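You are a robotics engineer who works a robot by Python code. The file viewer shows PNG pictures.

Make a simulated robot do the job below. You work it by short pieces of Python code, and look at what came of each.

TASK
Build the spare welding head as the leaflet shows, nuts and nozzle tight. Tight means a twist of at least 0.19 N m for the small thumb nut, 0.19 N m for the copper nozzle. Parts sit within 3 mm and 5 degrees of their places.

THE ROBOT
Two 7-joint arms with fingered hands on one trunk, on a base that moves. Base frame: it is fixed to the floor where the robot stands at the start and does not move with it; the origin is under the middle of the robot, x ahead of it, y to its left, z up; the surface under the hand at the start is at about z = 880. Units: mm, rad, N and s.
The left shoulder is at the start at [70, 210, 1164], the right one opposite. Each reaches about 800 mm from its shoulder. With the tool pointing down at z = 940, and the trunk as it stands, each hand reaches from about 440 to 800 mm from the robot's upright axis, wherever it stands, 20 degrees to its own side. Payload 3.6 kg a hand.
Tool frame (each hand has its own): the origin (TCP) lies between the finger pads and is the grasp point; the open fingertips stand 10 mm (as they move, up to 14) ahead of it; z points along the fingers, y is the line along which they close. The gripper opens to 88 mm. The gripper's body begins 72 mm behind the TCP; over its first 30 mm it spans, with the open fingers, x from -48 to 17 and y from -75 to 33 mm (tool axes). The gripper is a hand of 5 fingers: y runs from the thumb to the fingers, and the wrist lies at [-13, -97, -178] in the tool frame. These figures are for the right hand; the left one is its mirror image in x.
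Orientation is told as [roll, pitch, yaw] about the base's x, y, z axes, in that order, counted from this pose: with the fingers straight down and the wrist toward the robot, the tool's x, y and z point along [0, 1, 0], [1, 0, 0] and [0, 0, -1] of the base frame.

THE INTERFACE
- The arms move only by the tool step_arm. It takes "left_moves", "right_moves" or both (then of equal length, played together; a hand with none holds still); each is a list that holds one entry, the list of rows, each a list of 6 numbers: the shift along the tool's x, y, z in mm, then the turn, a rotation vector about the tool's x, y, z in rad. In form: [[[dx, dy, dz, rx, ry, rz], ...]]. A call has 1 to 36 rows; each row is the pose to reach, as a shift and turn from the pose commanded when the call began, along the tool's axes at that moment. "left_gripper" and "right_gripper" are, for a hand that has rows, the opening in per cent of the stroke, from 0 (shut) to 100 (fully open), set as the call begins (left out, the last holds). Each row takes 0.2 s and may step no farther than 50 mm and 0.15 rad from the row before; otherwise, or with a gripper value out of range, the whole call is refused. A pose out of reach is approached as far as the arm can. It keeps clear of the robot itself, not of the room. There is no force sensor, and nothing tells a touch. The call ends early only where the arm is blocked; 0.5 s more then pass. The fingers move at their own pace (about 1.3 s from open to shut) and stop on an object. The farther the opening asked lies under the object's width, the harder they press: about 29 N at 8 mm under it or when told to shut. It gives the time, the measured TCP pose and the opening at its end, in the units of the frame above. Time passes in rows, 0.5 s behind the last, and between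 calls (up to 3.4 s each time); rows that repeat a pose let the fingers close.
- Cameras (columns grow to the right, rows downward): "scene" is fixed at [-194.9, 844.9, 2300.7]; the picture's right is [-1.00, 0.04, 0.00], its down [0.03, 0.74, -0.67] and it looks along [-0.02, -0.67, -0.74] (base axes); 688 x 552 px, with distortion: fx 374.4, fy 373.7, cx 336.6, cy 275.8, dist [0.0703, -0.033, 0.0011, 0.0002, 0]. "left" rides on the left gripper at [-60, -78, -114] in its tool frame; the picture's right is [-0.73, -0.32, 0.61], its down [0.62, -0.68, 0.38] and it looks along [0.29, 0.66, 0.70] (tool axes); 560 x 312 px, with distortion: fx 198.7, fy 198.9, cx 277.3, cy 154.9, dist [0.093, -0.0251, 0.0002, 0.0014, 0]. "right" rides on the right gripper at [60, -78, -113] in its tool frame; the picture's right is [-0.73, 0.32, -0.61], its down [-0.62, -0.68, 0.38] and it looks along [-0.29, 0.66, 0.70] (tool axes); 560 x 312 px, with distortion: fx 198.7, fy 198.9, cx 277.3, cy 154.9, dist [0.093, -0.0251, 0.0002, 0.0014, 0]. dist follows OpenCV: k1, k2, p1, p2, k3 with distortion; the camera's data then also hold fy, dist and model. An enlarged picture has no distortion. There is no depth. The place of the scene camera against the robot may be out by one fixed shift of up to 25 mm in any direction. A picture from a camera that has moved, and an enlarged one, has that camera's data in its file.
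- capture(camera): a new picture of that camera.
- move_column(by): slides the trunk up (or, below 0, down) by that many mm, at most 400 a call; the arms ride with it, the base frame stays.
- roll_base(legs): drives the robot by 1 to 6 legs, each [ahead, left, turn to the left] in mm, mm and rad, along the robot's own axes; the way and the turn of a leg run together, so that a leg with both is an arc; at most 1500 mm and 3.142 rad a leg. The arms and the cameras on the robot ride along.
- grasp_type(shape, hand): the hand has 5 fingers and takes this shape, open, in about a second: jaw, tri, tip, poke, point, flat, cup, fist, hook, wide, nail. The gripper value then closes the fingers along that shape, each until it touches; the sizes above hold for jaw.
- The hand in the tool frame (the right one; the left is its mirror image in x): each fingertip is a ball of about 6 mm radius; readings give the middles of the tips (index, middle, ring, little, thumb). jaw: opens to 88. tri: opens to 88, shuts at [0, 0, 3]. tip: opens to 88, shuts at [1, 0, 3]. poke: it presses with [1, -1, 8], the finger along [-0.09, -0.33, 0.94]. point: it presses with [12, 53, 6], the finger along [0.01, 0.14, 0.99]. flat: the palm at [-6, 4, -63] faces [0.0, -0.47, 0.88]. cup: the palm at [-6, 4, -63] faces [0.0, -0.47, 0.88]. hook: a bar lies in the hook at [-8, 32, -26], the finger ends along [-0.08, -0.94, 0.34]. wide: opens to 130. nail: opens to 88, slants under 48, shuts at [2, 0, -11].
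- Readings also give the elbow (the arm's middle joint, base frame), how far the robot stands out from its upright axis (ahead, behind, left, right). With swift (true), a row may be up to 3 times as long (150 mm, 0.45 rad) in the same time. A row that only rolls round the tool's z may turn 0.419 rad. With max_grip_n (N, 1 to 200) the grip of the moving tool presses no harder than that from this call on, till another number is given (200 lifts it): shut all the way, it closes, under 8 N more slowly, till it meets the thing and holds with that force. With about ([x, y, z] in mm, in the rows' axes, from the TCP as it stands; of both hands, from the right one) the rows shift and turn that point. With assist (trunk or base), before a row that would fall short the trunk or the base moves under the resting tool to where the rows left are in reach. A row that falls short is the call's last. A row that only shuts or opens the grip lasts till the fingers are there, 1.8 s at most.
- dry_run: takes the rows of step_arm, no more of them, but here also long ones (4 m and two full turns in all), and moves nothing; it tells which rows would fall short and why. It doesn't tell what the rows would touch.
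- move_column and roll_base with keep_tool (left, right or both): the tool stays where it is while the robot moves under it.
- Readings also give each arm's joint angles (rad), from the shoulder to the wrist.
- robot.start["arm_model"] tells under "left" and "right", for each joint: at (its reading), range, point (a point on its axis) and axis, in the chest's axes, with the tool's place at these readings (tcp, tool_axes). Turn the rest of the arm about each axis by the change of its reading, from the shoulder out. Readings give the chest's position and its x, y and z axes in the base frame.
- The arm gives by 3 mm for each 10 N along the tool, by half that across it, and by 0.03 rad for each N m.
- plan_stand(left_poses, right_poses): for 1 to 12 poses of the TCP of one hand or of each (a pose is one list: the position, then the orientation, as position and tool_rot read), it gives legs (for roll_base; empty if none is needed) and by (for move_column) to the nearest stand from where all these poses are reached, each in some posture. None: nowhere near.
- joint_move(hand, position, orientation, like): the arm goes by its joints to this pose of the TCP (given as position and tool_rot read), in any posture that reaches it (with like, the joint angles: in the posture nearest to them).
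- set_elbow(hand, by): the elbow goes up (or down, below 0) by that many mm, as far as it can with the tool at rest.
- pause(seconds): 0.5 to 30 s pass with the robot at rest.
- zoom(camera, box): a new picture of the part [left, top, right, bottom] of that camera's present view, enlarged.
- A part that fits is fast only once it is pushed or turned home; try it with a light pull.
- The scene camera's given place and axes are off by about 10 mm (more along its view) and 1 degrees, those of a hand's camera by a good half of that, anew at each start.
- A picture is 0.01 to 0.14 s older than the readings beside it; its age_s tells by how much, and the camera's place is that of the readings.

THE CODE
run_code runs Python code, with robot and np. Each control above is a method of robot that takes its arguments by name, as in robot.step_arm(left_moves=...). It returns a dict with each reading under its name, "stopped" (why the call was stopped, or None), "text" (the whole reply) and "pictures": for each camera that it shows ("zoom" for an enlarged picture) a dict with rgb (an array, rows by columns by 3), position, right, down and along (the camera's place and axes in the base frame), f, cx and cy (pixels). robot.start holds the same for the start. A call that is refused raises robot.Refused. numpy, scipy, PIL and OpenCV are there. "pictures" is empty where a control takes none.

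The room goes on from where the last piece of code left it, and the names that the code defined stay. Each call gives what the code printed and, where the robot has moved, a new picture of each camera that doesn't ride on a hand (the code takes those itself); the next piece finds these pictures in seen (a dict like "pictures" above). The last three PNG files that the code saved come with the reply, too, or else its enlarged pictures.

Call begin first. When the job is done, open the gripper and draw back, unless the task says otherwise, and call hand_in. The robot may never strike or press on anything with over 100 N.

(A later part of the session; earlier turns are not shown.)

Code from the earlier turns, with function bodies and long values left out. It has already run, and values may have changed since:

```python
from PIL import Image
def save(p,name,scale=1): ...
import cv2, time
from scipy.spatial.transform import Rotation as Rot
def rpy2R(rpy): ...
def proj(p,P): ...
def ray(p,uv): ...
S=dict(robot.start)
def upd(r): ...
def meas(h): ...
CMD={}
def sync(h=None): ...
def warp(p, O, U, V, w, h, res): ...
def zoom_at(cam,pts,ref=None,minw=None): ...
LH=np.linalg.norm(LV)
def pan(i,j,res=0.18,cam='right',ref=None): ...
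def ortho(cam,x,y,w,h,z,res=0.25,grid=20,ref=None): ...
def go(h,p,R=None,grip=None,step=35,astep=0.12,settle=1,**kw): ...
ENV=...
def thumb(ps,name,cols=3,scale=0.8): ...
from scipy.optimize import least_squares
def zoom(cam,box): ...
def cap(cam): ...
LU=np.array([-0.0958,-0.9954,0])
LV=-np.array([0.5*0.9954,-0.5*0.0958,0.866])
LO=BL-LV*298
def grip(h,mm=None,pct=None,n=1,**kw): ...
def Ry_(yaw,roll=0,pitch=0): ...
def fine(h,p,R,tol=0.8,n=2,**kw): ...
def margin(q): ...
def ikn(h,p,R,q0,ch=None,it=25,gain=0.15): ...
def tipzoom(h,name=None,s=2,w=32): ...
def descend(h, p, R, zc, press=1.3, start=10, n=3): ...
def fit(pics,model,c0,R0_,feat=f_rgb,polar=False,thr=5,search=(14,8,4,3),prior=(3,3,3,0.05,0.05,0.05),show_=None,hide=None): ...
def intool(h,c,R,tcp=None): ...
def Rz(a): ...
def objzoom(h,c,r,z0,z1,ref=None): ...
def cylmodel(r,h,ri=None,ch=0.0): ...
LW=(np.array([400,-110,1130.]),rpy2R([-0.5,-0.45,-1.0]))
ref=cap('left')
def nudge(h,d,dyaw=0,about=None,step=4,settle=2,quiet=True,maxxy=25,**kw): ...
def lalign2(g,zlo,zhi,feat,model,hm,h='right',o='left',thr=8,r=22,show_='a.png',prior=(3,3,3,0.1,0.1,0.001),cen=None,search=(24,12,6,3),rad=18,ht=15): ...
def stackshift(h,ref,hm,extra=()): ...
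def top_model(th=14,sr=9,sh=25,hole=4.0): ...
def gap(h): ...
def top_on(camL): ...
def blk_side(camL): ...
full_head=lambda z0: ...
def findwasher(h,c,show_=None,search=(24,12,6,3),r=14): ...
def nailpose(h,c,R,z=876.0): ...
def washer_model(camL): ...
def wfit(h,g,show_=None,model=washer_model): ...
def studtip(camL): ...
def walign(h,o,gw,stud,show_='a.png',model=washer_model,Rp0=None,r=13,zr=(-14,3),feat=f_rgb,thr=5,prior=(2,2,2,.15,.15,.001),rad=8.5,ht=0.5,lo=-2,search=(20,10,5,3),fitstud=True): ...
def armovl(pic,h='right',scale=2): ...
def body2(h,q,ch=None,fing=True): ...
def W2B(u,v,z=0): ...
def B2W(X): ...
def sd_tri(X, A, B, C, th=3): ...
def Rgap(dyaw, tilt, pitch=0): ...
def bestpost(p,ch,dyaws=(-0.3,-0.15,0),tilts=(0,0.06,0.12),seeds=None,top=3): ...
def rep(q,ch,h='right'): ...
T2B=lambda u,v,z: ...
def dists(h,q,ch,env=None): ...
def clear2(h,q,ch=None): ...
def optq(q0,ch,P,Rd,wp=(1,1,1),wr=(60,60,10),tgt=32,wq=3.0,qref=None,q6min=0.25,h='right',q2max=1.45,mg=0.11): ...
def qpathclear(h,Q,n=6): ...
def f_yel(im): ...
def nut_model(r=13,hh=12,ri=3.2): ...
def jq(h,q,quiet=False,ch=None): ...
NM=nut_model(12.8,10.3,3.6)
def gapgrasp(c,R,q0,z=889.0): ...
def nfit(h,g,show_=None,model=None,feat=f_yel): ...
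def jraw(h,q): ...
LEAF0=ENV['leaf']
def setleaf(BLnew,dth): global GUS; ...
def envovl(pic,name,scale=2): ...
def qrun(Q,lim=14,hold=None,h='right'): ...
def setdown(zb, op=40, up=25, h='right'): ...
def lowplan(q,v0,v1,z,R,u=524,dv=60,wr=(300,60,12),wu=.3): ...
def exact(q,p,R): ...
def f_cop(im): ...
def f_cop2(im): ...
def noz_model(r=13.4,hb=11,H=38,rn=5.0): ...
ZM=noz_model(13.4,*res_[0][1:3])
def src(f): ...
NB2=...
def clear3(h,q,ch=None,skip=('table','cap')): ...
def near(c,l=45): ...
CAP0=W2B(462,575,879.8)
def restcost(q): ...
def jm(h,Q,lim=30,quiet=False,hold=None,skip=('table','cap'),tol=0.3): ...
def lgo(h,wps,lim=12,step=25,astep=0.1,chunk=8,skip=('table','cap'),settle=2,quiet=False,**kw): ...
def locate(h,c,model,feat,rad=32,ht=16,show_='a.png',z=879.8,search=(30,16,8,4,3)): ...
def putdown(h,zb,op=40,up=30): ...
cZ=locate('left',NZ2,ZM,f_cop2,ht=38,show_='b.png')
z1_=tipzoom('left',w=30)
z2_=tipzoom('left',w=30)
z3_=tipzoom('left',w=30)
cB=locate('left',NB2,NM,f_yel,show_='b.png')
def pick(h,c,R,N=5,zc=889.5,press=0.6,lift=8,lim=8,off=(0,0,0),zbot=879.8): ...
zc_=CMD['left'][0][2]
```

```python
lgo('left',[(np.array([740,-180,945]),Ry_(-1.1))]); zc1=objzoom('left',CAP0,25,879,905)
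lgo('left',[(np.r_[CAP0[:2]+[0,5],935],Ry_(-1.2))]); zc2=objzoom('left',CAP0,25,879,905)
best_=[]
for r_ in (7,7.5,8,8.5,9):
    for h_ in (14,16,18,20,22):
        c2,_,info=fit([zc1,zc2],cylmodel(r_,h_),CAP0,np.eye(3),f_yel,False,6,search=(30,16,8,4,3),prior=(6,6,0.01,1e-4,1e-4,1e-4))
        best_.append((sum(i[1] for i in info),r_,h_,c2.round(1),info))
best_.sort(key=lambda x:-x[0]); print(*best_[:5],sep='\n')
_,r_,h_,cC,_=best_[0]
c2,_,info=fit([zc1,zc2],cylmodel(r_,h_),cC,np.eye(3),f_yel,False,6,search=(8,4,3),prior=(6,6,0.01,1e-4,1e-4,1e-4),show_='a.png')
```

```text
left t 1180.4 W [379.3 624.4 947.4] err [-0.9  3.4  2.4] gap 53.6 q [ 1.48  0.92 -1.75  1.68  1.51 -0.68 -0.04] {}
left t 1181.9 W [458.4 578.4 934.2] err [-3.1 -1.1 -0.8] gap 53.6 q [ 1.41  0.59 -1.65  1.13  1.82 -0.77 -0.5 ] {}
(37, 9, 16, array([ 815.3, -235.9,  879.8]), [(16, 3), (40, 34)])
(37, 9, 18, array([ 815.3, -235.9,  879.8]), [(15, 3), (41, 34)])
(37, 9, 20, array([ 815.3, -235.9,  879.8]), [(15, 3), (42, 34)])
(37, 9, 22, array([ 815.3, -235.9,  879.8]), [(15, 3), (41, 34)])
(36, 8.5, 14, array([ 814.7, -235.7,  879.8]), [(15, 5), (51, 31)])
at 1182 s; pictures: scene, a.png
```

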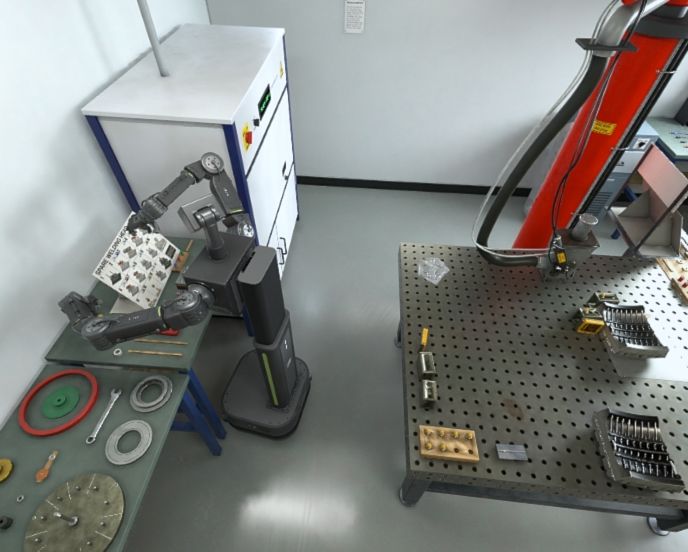

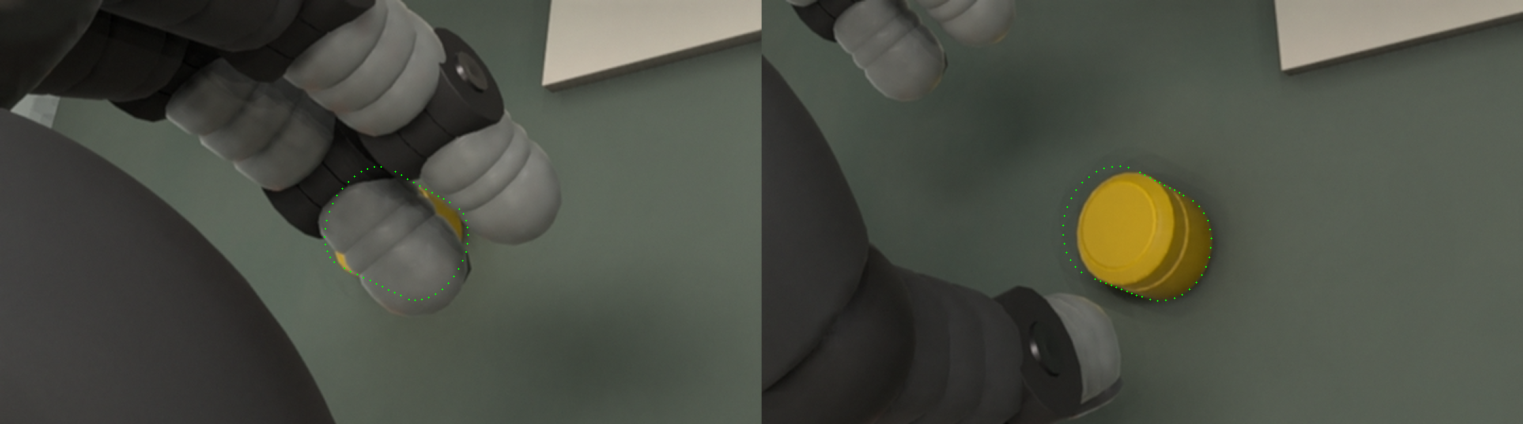

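```python
best_=[]
for r_ in (8,8.25,8.5,8.75,9):
    for h_ in (11,12,13,14,15,16):
        c2,_,info=fit([zc2],cylmodel(r_,h_,ch=0.8),cC,np.eye(3),f_yel,False,6,search=(16,8,4,3),prior=(6,6,0.01,1e-4,1e-4,1e-4))
        best_.append((sum(i[1] for i in info),r_,h_,c2.round(1),info))
best_.sort(key=lambda x:-x[0]); print(*best_[:5],sep='\n')
_,r_,h_,cC,_=best_[0]; CM=cylmodel(r_,h_,ch=0.8)
cC,_,info=fit([zc2],CM,cC,np.eye(3),f_yel,False,6,search=(8,4,3),prior=(6,6,0.01,1e-4,1e-4,1e-4),show_='a.png')
```

```text
(45, 9, 13, array([ 815.3, -236. ,  879.8]), [(51, 45)])
(41, 8.75, 14, array([ 815. , -235.8,  879.8]), [(50, 41)])
(34, 8.5, 15, array([ 814.6, -235.6,  879.8]), [(50, 34)])
(33, 9, 14, array([ 815.2, -235.8,  879.8]), [(51, 33)])
(33, 9, 16, array([ 815.3, -235.9,  879.8]), [(43, 33)])
at 1182 s; pictures: a.png
```

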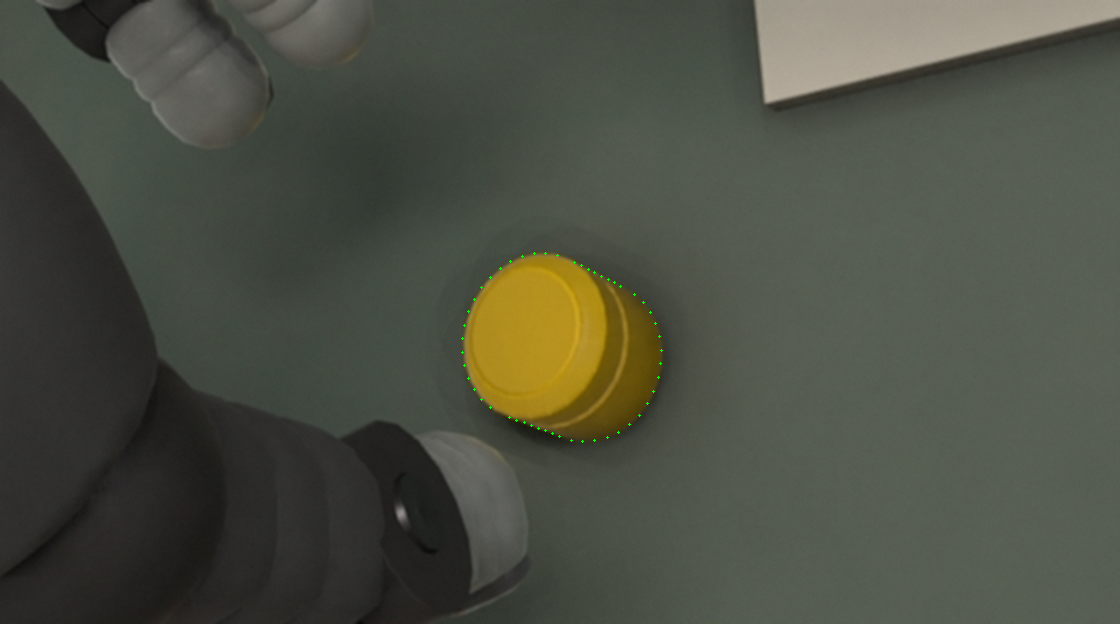

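```python
grip('left',32,n=2,max_grip_n=200)
gC=pick('left',cC,Ry_(-1.2)); z1_=tipzoom('left',w=28)
zc_=CMD['left'][0][2]; assert gap('left')>17
lgo('left',[(np.array([795,-200,zc_]),Ry_(-1.1)),(np.array([757,-178,zc_]),Ry_(-1.0))],lim=10,step=20)
z2_=tipzoom('left',w=28); upd(robot.pause(seconds=15)); z3_=tipzoom('left',w=28); print(gap('left'))
thumb([z1_,z2_,z3_],'a.png',2,1.0)
```

```text
left opening 30.7 [[-6.2, 21.6, 2.9], [6.1, 21.0, 3.1], [0.0, -20.7, 1.9]]
descend: bias [-1.5  0.5  0.4] now [ 814.4 -236.9  890.1] cmd [ 815.3 -236.   888.9]
left opening 12.0 [[-6.6, 7.6, 4.1], [7.0, 11.1, 3.4], [0.0, -15.4, 2.1]]
gap 24.8 nominal [ 1.5 -2.3 10.4]
left t 1192.6 W [397.6 625.2 898.1] err [ 0.3 -0.2  1.2] gap 23.6 q [ 1.44  0.84 -1.83  1.57  1.41 -0.56  0.1 ] {}
22.2
at 1208 s; pictures: scene, a.png
```

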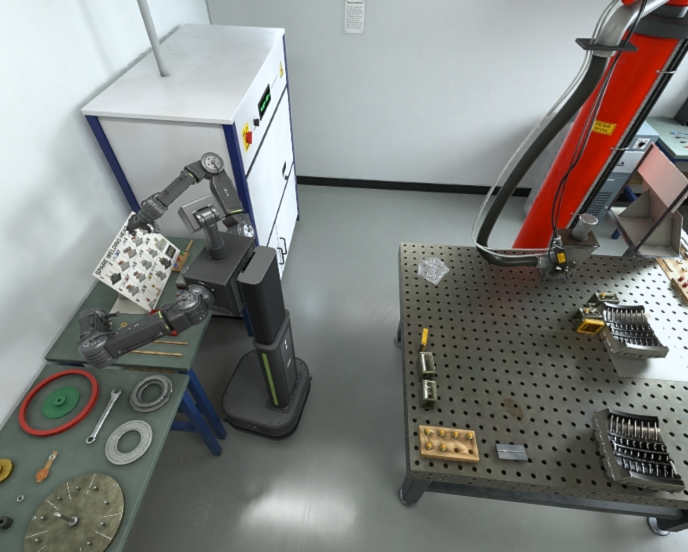

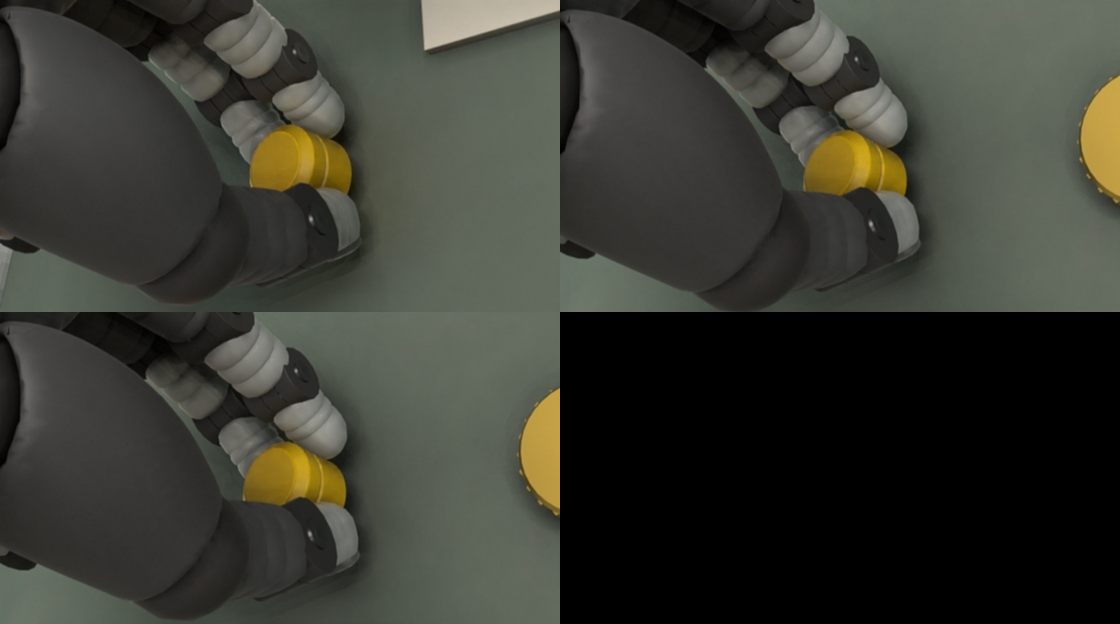

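```python
putdown('left',889.6,op=32,up=50)
CP3=locate('left',np.array([757,-178,879.8]),CM,f_yel,rad=28)
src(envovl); print(LEAF0, LO,LU,LV,LW,LH)
print([ (k,type(v)) for k,v in ref.items()][:10]); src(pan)
```

```text
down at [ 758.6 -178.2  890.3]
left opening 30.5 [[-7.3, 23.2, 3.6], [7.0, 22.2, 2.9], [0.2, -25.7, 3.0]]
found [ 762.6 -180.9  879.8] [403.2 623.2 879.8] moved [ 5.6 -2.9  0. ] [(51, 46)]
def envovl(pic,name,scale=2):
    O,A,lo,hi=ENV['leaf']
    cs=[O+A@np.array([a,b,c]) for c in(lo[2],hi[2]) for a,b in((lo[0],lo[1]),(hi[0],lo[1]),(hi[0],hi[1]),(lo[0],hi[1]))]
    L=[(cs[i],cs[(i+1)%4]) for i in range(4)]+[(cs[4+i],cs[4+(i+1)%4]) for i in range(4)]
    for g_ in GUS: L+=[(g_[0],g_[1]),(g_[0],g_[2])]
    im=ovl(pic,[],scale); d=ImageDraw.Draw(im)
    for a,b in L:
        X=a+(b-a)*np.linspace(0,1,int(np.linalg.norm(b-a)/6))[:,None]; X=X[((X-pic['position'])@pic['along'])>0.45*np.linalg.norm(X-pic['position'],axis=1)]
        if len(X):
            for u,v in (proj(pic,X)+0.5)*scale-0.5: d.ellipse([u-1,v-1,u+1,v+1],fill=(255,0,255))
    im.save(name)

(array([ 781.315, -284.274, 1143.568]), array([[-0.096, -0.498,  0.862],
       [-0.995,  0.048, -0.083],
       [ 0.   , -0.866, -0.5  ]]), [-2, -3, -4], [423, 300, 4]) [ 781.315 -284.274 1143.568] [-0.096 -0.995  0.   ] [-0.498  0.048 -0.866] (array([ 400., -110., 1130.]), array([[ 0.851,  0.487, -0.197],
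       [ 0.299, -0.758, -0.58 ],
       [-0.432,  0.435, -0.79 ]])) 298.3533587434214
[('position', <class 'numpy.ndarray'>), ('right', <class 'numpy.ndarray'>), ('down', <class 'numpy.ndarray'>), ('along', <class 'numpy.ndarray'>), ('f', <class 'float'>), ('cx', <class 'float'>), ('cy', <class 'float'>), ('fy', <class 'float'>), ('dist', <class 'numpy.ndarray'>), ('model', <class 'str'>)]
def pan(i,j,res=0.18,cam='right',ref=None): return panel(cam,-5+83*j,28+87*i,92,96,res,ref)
at 1213 s; pictures: scene, a.png
```

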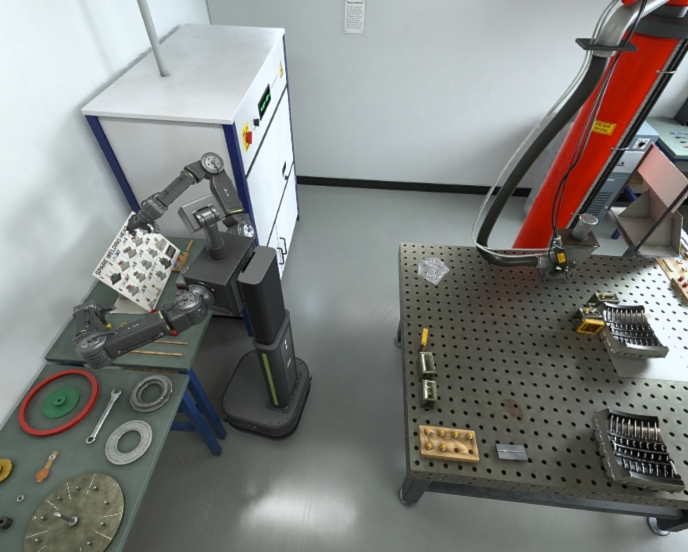

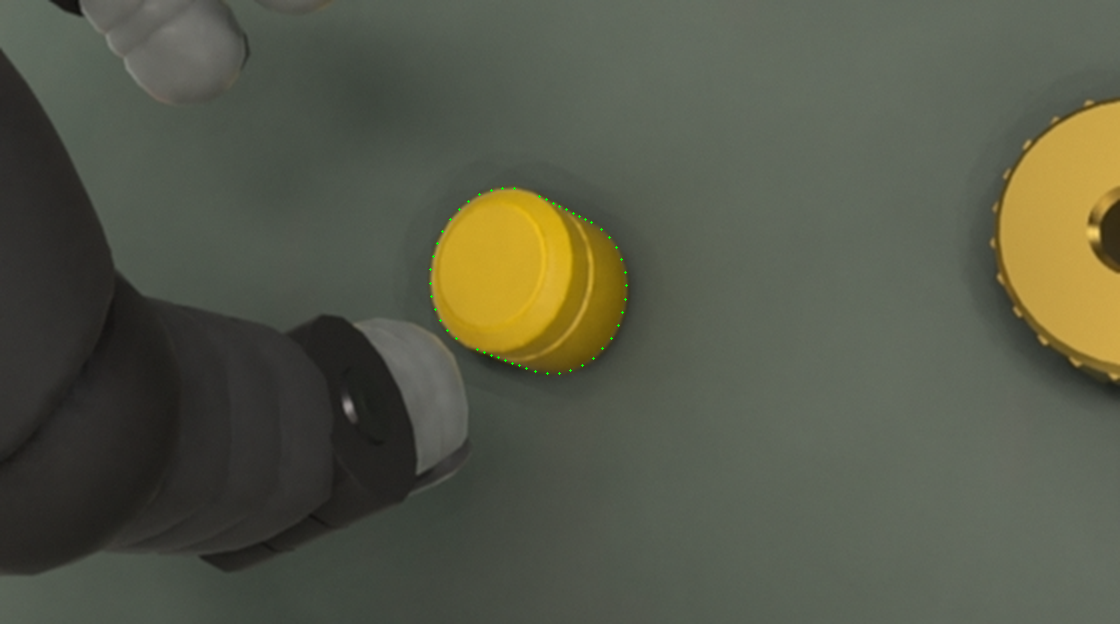

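```python
sync('left')
lgo('left',[(np.array([720,-150,1000]),Ry_(-0.9)),(np.array([590,-170,1040]),Ry_(-0.7))],lim=20)
p_=cap('left'); envovl(p_,'a.png')
zs_=zoom('scene',[60,195,230,345]); envovl(zs_,'b.png',1)
s0=robot.start['pictures']['scene']; Image.fromarray(np.asarray(s0['rgb']).astype(np.uint8)).crop((60,195,230,345)).resize((680,600),Image.BICUBIC).save('c.png')
```

```text
left t 1216.7 W [ 228.3  610.  1040.2] err [-2.5 -0.9  0.2] gap 44.5 q [ 1.7   1.08 -1.72  2.45  1.   -1.16  1.1 ] {}
at 1217 s; pictures: scene, a.png, b.png, c.png
```

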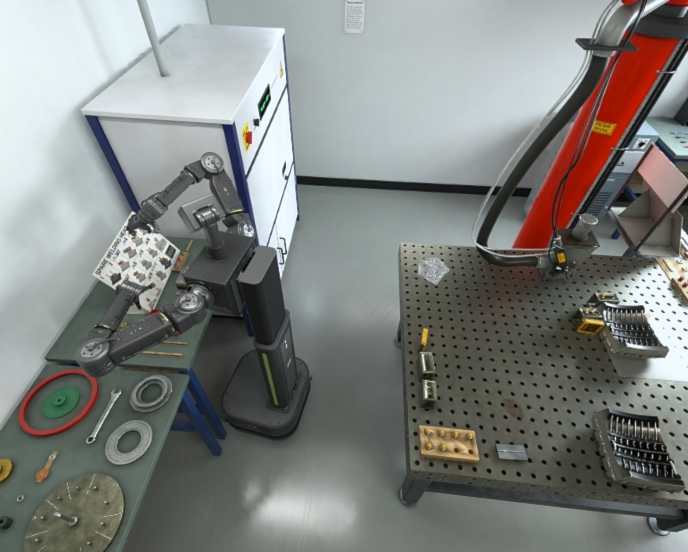

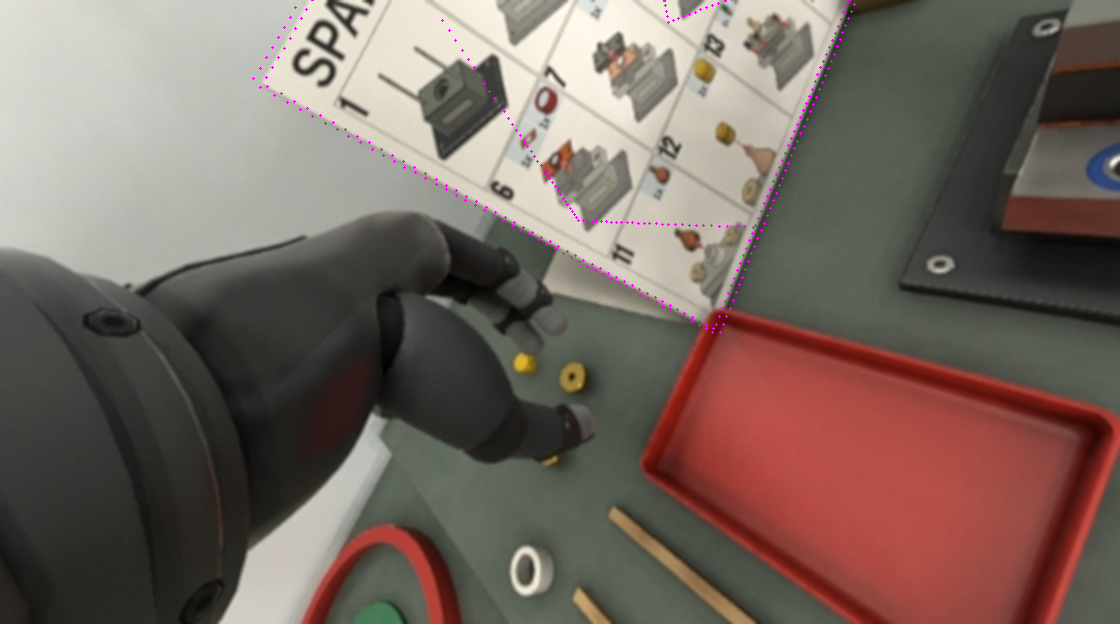

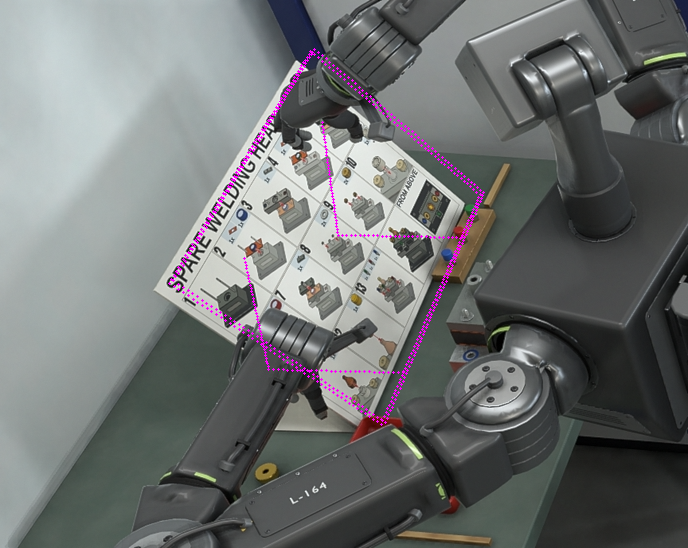

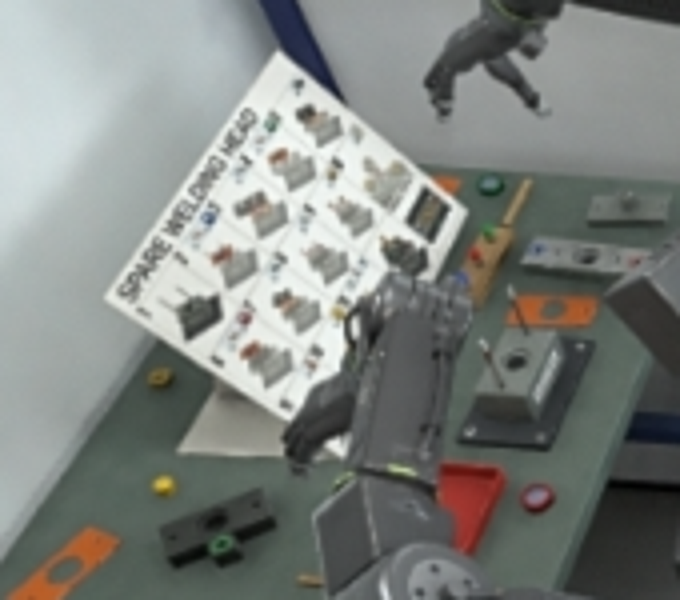

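```python
def leafpan(cam,i,j,res=0.2,ref=None):
    O,A,lo,hi=ENV['leaf']; U,V=A[:,0],A[:,1]; O1=O+U*(-5+83*j)+V*(28+87*i); w,h_=92,96
    z=zoom_at(cam,[O1,O1+U*w,O1+V*h_,O1+U*w+V*h_],ref); return warp(z,O1,U,V,w,h_,res)
lgo('left',[(np.array([560,-260,1080]),Ry_(-0.9,0,-0.35))],lim=30)
p_=cap('left'); save(p_,'c.png')
ims_=[leafpan('left',1,j) for j in (1,2,3,4)]; Image.fromarray(np.hstack(ims_)).save('a.png')
ims_=[leafpan('left',2,j) for j in (0,1,2,3)]; Image.fromarray(np.hstack(ims_)).save('b.png')
```

```text
Traceback (most recent call last):
  File "code268", line 4, in <module>
    lgo('left',[(np.array([560,-260,1080]),Ry_(-0.9,0,-0.35))],lim=30)
    ~~~^^^^^^^^^^^^^^^^^^^^^^^^^^^^^^^^^^^^^^^^^^^^^^^^^^^^^^^^^^^^^^^
  File "code256", line 14, in lgo
    W=chk(np.array(S[h+'_joint angles']),ps)
  File "code256", line 8, in chk
    assert ep<2 and er<0.02,('reach',B2W(p).round(),ep,er,q.round(2))
           ^^^^^^^^^^^^^^^^
AssertionError: ('reach', array([ 213.,  518., 1080.]), np.float64(3.9191813324240874), np.float64(0.006247478914803358), array([ 1.66,  0.9 , -1.69,  2.51,  0.62, -1.07,  1.3 ]))
at 1217 s; pictures: none, as the robot has not moved
```

```python
p_=cap('right'); save(p_,'c.png')
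ims_=[leafpan('right',1,j) for j in (1,2,3,4)]; Image.fromarray(np.hstack(ims_)).save('a.png')
ims_=[leafpan('left',2,j) for j in (0,1,2)]+[leafpan('right',2,3)]; Image.fromarray(np.hstack(ims_)).save('b.png')
```

```text
at 1217 s; pictures: c.png, a.png, b.png
```

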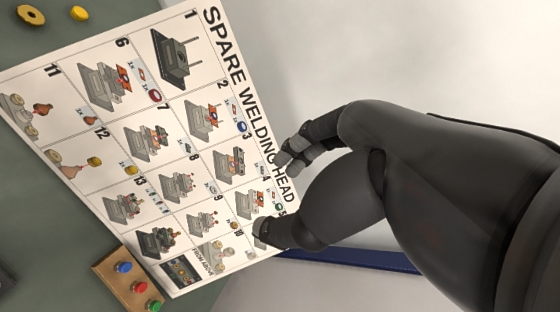

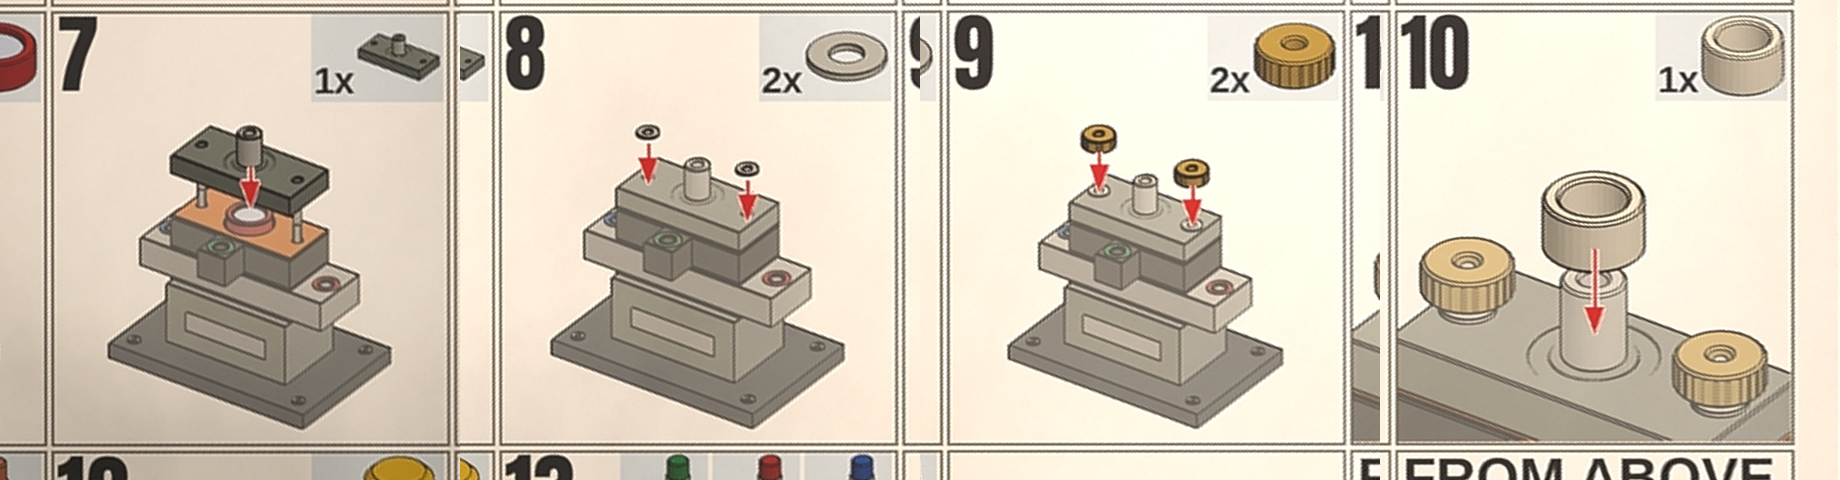

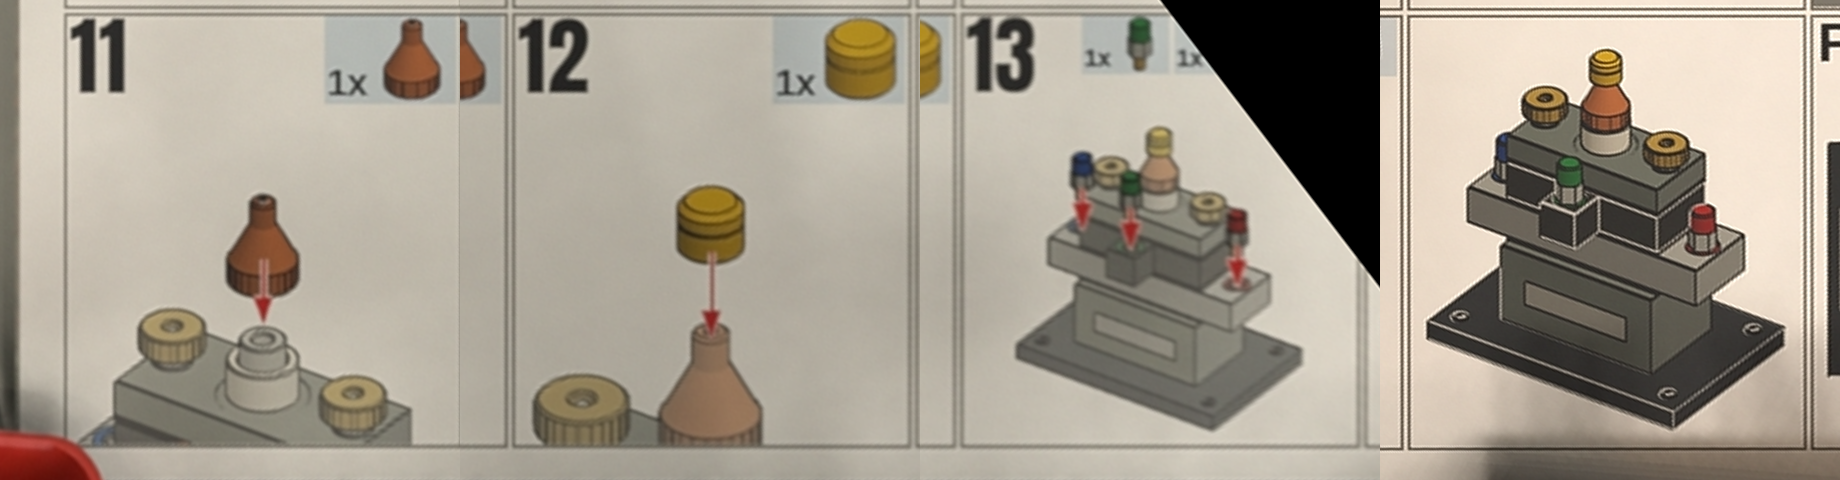

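```python
grip('left',pct=0,n=2,max_grip_n=5)
O,A,lo,hi=ENV['leaf']; print(O,A.round(3))
bz=(O[2]-930)/0.866; PC=O+A[:,0]*165+A[:,1]*bz; dpush=np.array([34,-23,0.])/np.hypot(34,23); print('contact',PC)
Rpu=Ry_(-0.6)@Rot.from_rotvec([0,0,0]).as_matrix()
Rpu=Rz(-0.6)@rpy2R([0,-0.2,0]); print(Rpu.round(2))
p0_=PC-dpush*45+[0,0,5]
lgo('left',[(np.array([600,-290,1000]),Rpu),(p0_+[0,20,30],Rpu),(p0_,Rpu)],lim=15,step=20)
print(near(clear3('left',S['left_joint angles']),80), S['left_fingertips'])
p_=cap('right'); envovl(p_,'a.png'); p2_=cap('left'); envovl(p2_,'b.png')
```

```text
left opening 0.0 [[-6.8, 1.3, 2.9], [7.1, 1.3, 3.4], [0.6, -4.8, 2.3]]
[ 746.676 -256.819 1143.568] [[-0.066 -0.499  0.864]
 [-0.998  0.033 -0.057]
 [ 0.    -0.866 -0.5  ]]
contact [ 612.764 -413.334  930.   ]
[[ 0.56  0.81  0.16]
 [ 0.83 -0.55 -0.11]
 [ 0.    0.2  -0.98]]
Traceback (most recent call last):
  File "code270", line 7, in <module>
    lgo('left',[(np.array([600,-290,1000]),Rpu),(p0_+[0,20,30],Rpu),(p0_,Rpu)],lim=15,step=20)
    ~~~^^^^^^^^^^^^^^^^^^^^^^^^^^^^^^^^^^^^^^^^^^^^^^^^^^^^^^^^^^^^^^^^^^^^^^^^^^^^^^^^^^^^^^^
  File "code256", line 14, in lgo
    W=chk(np.array(S[h+'_joint angles']),ps)
  File "code256", line 12, in chk
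    assert min(w.values())>=lim,('too tight',{k:v for k,v in w.items() if v<lim})
           ^^^^^^^^^^^^^^^^^^^^
AssertionError: ('too tight', {'leaf': 6.6, 'studR': 6.4, 'blk2': 4.9, 'stub': -15.3})
at 1219 s; pictures: scene
```

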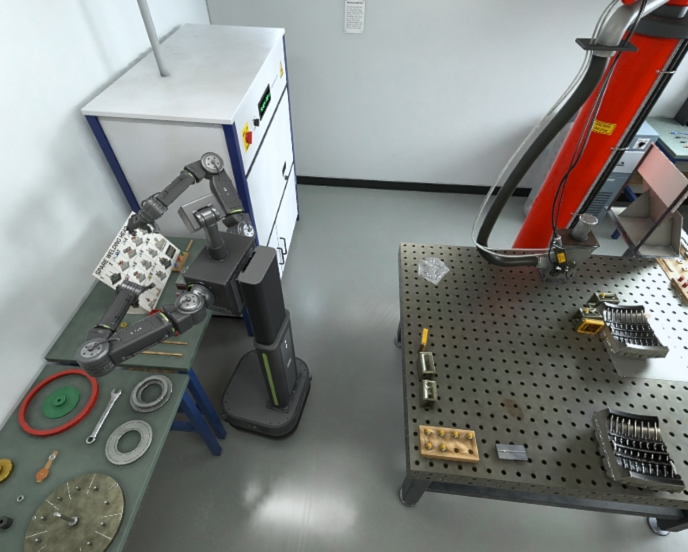

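```python
qL=np.array(S['left_joint angles'])
for zc_ in (930,955):
  bz=(O[2]-zc_)/0.866; PC=O+A[:,0]*160+A[:,1]*bz
  for ya_ in (-0.1,-0.3,-0.6):
    for pi_ in (0,0.15):
        R_=Rz(ya_)@rpy2R([0,pi_,0]); out=[]
        for s_ in (-45,-10,30):
            q_,ep,er=ikn('left',PC+dpush*s_+[0,0,5],R_,qL); c=clear3('left',q_); out.append((round(ep,1),round(margin(q_),2),{k:round(v[0]) for k,v in near(c,40).items()}))
        print(zc_,ya_,pi_,out)
```

```text
930 -0.1 0 [(np.float64(0.0), 0.23, {'leaf': 3, 'studR': 39, 'blk2': 33, 'stub': 30, 'gL': 24}), (np.float64(0.0), 0.23, {'leaf': -13, 'gL': 24}), (np.float64(0.1), 0.22, {'leaf': -16})]
930 -0.1 0.15 [(np.float64(0.0), 0.26, {'leaf': -3, 'gL': 19}), (np.float64(0.0), 0.25, {'leaf': -13, 'gL': 24}), (np.float64(0.0), 0.23, {'leaf': -24})]
930 -0.3 0 [(np.float64(0.0), 0.25, {'leaf': 3, 'studR': 26, 'blk2': 26, 'stub': 33, 'gL': 23}), (np.float64(0.0), 0.24, {'leaf': -8, 'gL': 30}), (np.float64(0.0), 0.24, {'leaf': -18})]
930 -0.3 0.15 [(np.float64(0.1), 0.27, {'leaf': -4, 'gL': 20}), (np.float64(0.0), 0.26, {'leaf': -12, 'gL': 31}), (np.float64(0.0), 0.26, {'leaf': -21})]
930 -0.6 0 [(np.float64(0.1), 0.26, {'leaf': 1, 'studR': 23, 'blk2': 24, 'stub': 9, 'gL': 29}), (np.float64(0.1), 0.3, {'leaf': -12, 'blk2': 37, 'gL': 38}), (np.float64(0.0), 0.34, {'leaf': -24})]
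930 -0.6 0.15 [(np.float64(0.1), 0.3, {'leaf': -4, 'studR': 39, 'blk2': 39, 'stub': 31, 'gL': 29}), (np.float64(0.1), 0.32, {'leaf': -11, 'gL': 38}), (np.float64(0.0), 0.34, {'leaf': -22})]
955 -0.1 0 [(np.float64(0.1), 0.25, {'leaf': 3, 'gL': 23}), (np.float64(0.0), 0.24, {'leaf': -13, 'gL': 24}), (np.float64(0.1), 0.23, {'leaf': -16})]
955 -0.1 0.15 [(np.float64(0.0), 0.27, {'leaf': -3, 'gL': 19}), (np.float64(0.0), 0.26, {'leaf': -13, 'gL': 24}), (np.float64(0.0), 0.23, {'leaf': -24})]
955 -0.3 0 [(np.float64(0.0), 0.26, {'leaf': 3, 'gL': 23}), (np.float64(0.0), 0.25, {'leaf': -8, 'gL': 30}), (np.float64(0.0), 0.25, {'leaf': -18})]
955 -0.3 0.15 [(np.float64(0.1), 0.27, {'leaf': -4, 'gL': 20}), (np.float64(0.0), 0.27, {'leaf': -12, 'gL': 30}), (np.float64(0.0), 0.26, {'leaf': -21})]
955 -0.6 0 [(np.float64(0.0), 0.28, {'leaf': 1, 'stub': 37, 'gL': 29}), (np.float64(0.1), 0.31, {'leaf': -12, 'gL': 38}), (np.float64(0.0), 0.35, {'leaf': -24})]
955 -0.6 0.15 [(np.float64(0.1), 0.31, {'leaf': -4, 'gL': 29}), (np.float64(0.0), 0.32, {'leaf': -12, 'gL': 38}), (np.float64(0.0), 0.34, {'leaf': -22})]
at 1219 s; pictures: none, as the robot has not moved
```

```python
pref=cap('right'); LEAF1=ENV['leaf']; BL1=np.array([598,-247.]); DTH1=0.03
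sift=cv2.SIFT_create()
def leaftrack(pic,guess=(0,0,0)):
    O,A,lo,hi=LEAF1
    g1=cv2.cvtColor(np.asarray(pref['rgb']).astype(np.uint8),cv2.COLOR_RGB2GRAY); g2=cv2.cvtColor(np.asarray(pic['rgb']).astype(np.uint8),cv2.COLOR_RGB2GRAY)
    g1=cv2.resize(g1,None,fx=2,fy=2,interpolation=cv2.INTER_CUBIC); g2=cv2.resize(g2,None,fx=2,fy=2,interpolation=cv2.INTER_CUBIC)
    k1,d1=sift.detectAndCompute(g1,None); k2,d2=sift.detectAndCompute(g2,None)
    ms=[m for m,n_ in cv2.BFMatcher().knnMatch(d1,d2,k=2) if m.distance<0.7*n_.distance]
    u1=(np.array([k1[m.queryIdx].pt for m in ms])+.5)/2-.5; u2=(np.array([k2[m.trainIdx].pt for m in ms])+.5)/2-.5
    D=ray(pref,u1); t=((O-pref['position'])@A[:,2])/(D@A[:,2]); X=pref['position']+D*t[:,None]; ab=(X-O)@A
    ok=(ab[:,0]>5)&(ab[:,0]<415)&(ab[:,1]>5)&(ab[:,1]<290)&(t>0); X=X[ok]; u2=u2[ok]; B0=np.r_[BL1,0]
    f=lambda x:(proj(pic,B0+[x[0],x[1],0]+(X-B0)@Rz(x[2]).T)-u2).ravel()
    s=least_squares(f,guess,loss='soft_l1',x_scale=[1,1,.01]); s=least_squares(f,s.x,loss='cauchy',f_scale=0.5,x_scale=[1,1,.01]); e=np.linalg.norm(f(s.x).reshape(-1,2),axis=1)
    print('leaf moved',s.x.round(3),'inliers',(e<1).sum(),len(e),'-> BL',(BL1+s.x[:2]).round(1),'dth %.3f'%(DTH1+s.x[2])); setleaf(BL1+s.x[:2],DTH1+s.x[2]); return s.x
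bz=(O[2]-950)/0.866; PC=O+A[:,0]*160+A[:,1]*bz; Rpu=Ry_(-0.3); p0_=PC-dpush*55+[0,0,5]
lgo('left',[(np.array([585,-280,1030]),Ry_(-0.5)),(p0_+[10,10,50],Rpu),(p0_,Rpu)],lim=8,step=20)
print(near(clear3('left',S['left_joint angles']),60))
p_=cap('right'); save(p_,'a.png'); leaftrack(p_); save(cap('left'),'b.png')
```

```text
left t 1223.4 W [246.7 401.3 954. ] err [-0.9 -1.9 -1. ] gap 6.1 q [ 1.78  0.08 -2.06  1.86  0.97 -1.25  1.99] {'leaf': 10.5, 'studR': 41.5, 'stub': 41.6, 'gL': 25.9}
{'leaf': (13.7, 'fing'), 'studL': (56.6, 'flange'), 'studR': (38.8, 'cam'), 'blk2': (45.2, 'cam'), 'stub': (39.3, 'cam'), 'gL': (28.7, 'fing')}
leaf moved [ 0.105  0.187 -0.003] inliers 629 772 -> BL [ 598.1 -246.8] dth 0.027
at 1223 s; pictures: scene, a.png, b.png
```

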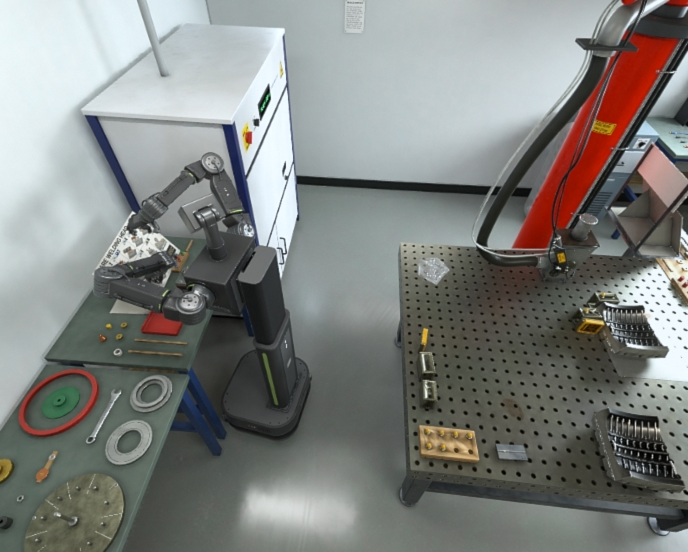

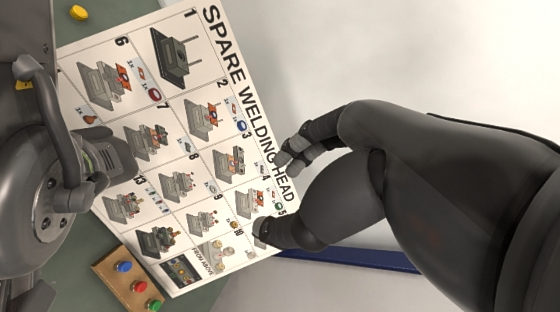

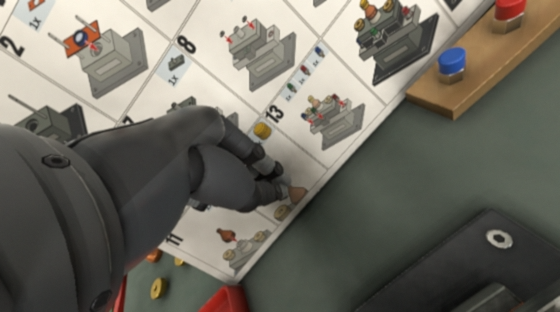

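```python
x_=np.zeros(3)
for s_ in (-35,-22,-10):
    go('left',PC+dpush*s_+[0,0,5],Rpu,step=4,settle=2,quiet=True); print(s_,'err',(meas('left')[0]-CMD['left'][0]).round(1))
    p_=cap('right'); x_=leaftrack(p_,x_)
    if np.hypot(*x_[:2])>10: break
save(p_,'a.png'); save(cap('left'),'b.png')
```

```text
-35 err [-0.   0.1  0.8]
leaf moved [ 0.177  0.208 -0.003] inliers 637 770 -> BL [ 598.2 -246.8] dth 0.027
-22 err [-1.2  1.1  0.1]
leaf moved [ 0.259  0.193 -0.003] inliers 678 827 -> BL [ 598.3 -246.8] dth 0.027
-10 err [-1.7  0.1 -0.1]
leaf moved [13.071 -1.71  -0.021] inliers 424 569 -> BL [ 611.1 -248.7] dth 0.009
at 1227 s; pictures: scene, a.png, b.png
```

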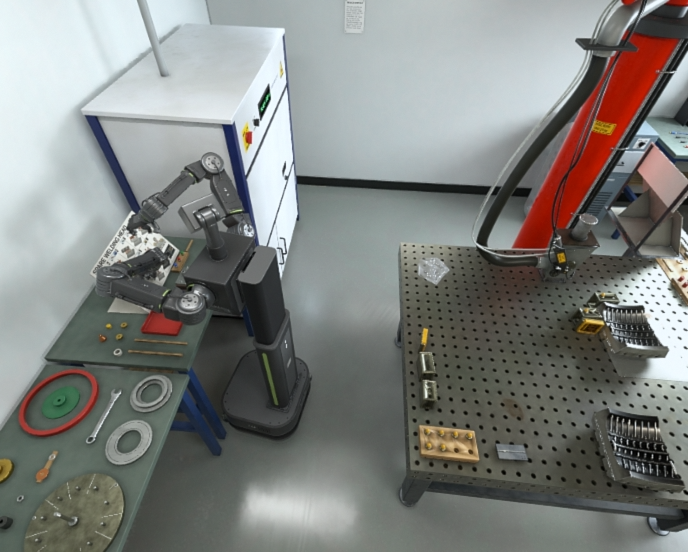

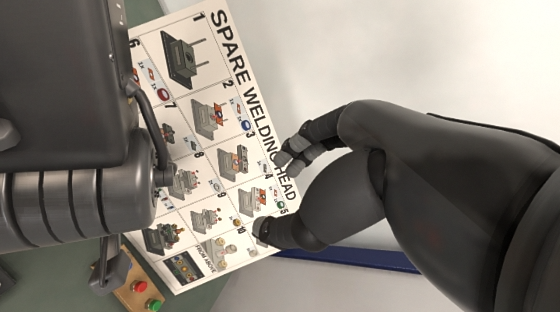

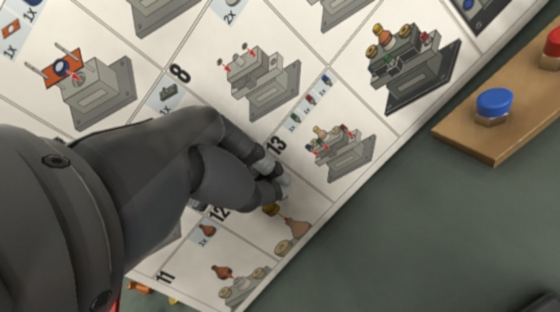

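```python
O,A,lo,hi=ENV['leaf']; nL=np.r_[A[:2,2]/np.linalg.norm(A[:2,2]),0]; p1_=CMD['left'][0].copy()
go('left',p1_-nL*8,Rpu,step=4,settle=0,quiet=True); go('left',p1_-nL*8+A[:,0]*40,Rpu,step=10,settle=1,quiet=True); p1_=p1_+A[:,0]*40
print(near(clear3('left',S['left_joint angles']),60))
for s_ in (10,20):
    go('left',p1_+nL*s_,Rpu,step=4,settle=2,quiet=True); print(s_,'err',(meas('left')[0]-CMD['left'][0]).round(1))
    p_=cap('right'); x_=leaftrack(p_,x_)
save(p_,'a.png'); save(cap('left'),'b.png')
```

```text
{'leaf': (-5.0, 'fing')}
10 err [-3.4  0.2 -0.4]
leaf moved [25.366 -1.847 -0.036] inliers 356 480 -> BL [ 623.4 -248.8] dth -0.006
20 err [-1.4 -2.1 -0.2]
leaf moved [36.489 -3.226 -0.04 ] inliers 292 434 -> BL [ 634.5 -250.2] dth -0.010
at 1233 s; pictures: scene, a.png, b.png
```

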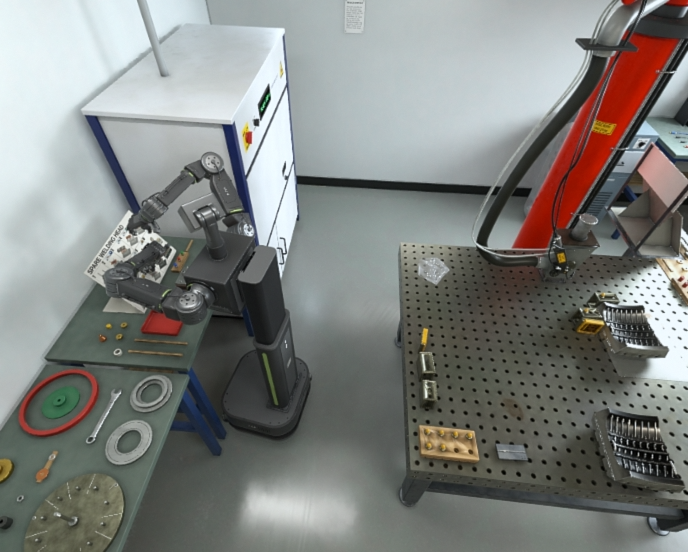

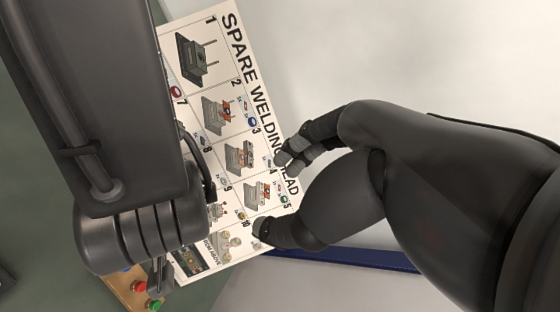

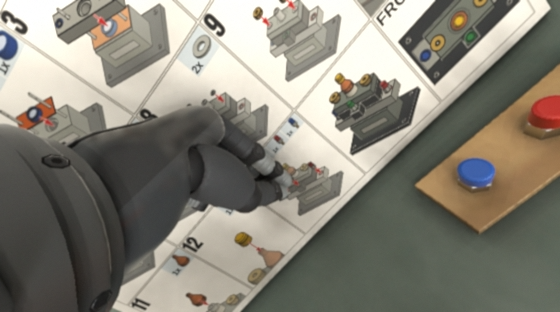

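```python
go('left',p1_-nL*10,Rpu,step=8,settle=2,quiet=True)
im_,pp_=ortho('left',560,-580,170,110,922,0.2,10); im_.save('a.png')
lgo('left',[(p1_-nL*30+[0,20,60],Rpu),(np.array([600,-280,1040]),Ry_(-0.5)),(np.array([600,-170,1040]),Ry_(-0.6))],lim=-2,step=20)
im_,pp_=ortho('right',560,-580,170,110,922,0.2,10); im_.save('b.png')
im_,pp_=ortho('left',530,-190,200,220,900,0.3,20); im_.save('c.png')
```

```text
left t 1239.8 W [ 239.2  612.  1041.3] err [-1.4 -0.4  1.3] gap 6.1 q [ 2.13  0.96 -2.2   2.42  1.   -0.99  1.35] {'leaf': 23.5, 'arm': 0.6}
at 1240 s; pictures: scene, a.png, b.png, c.png
```

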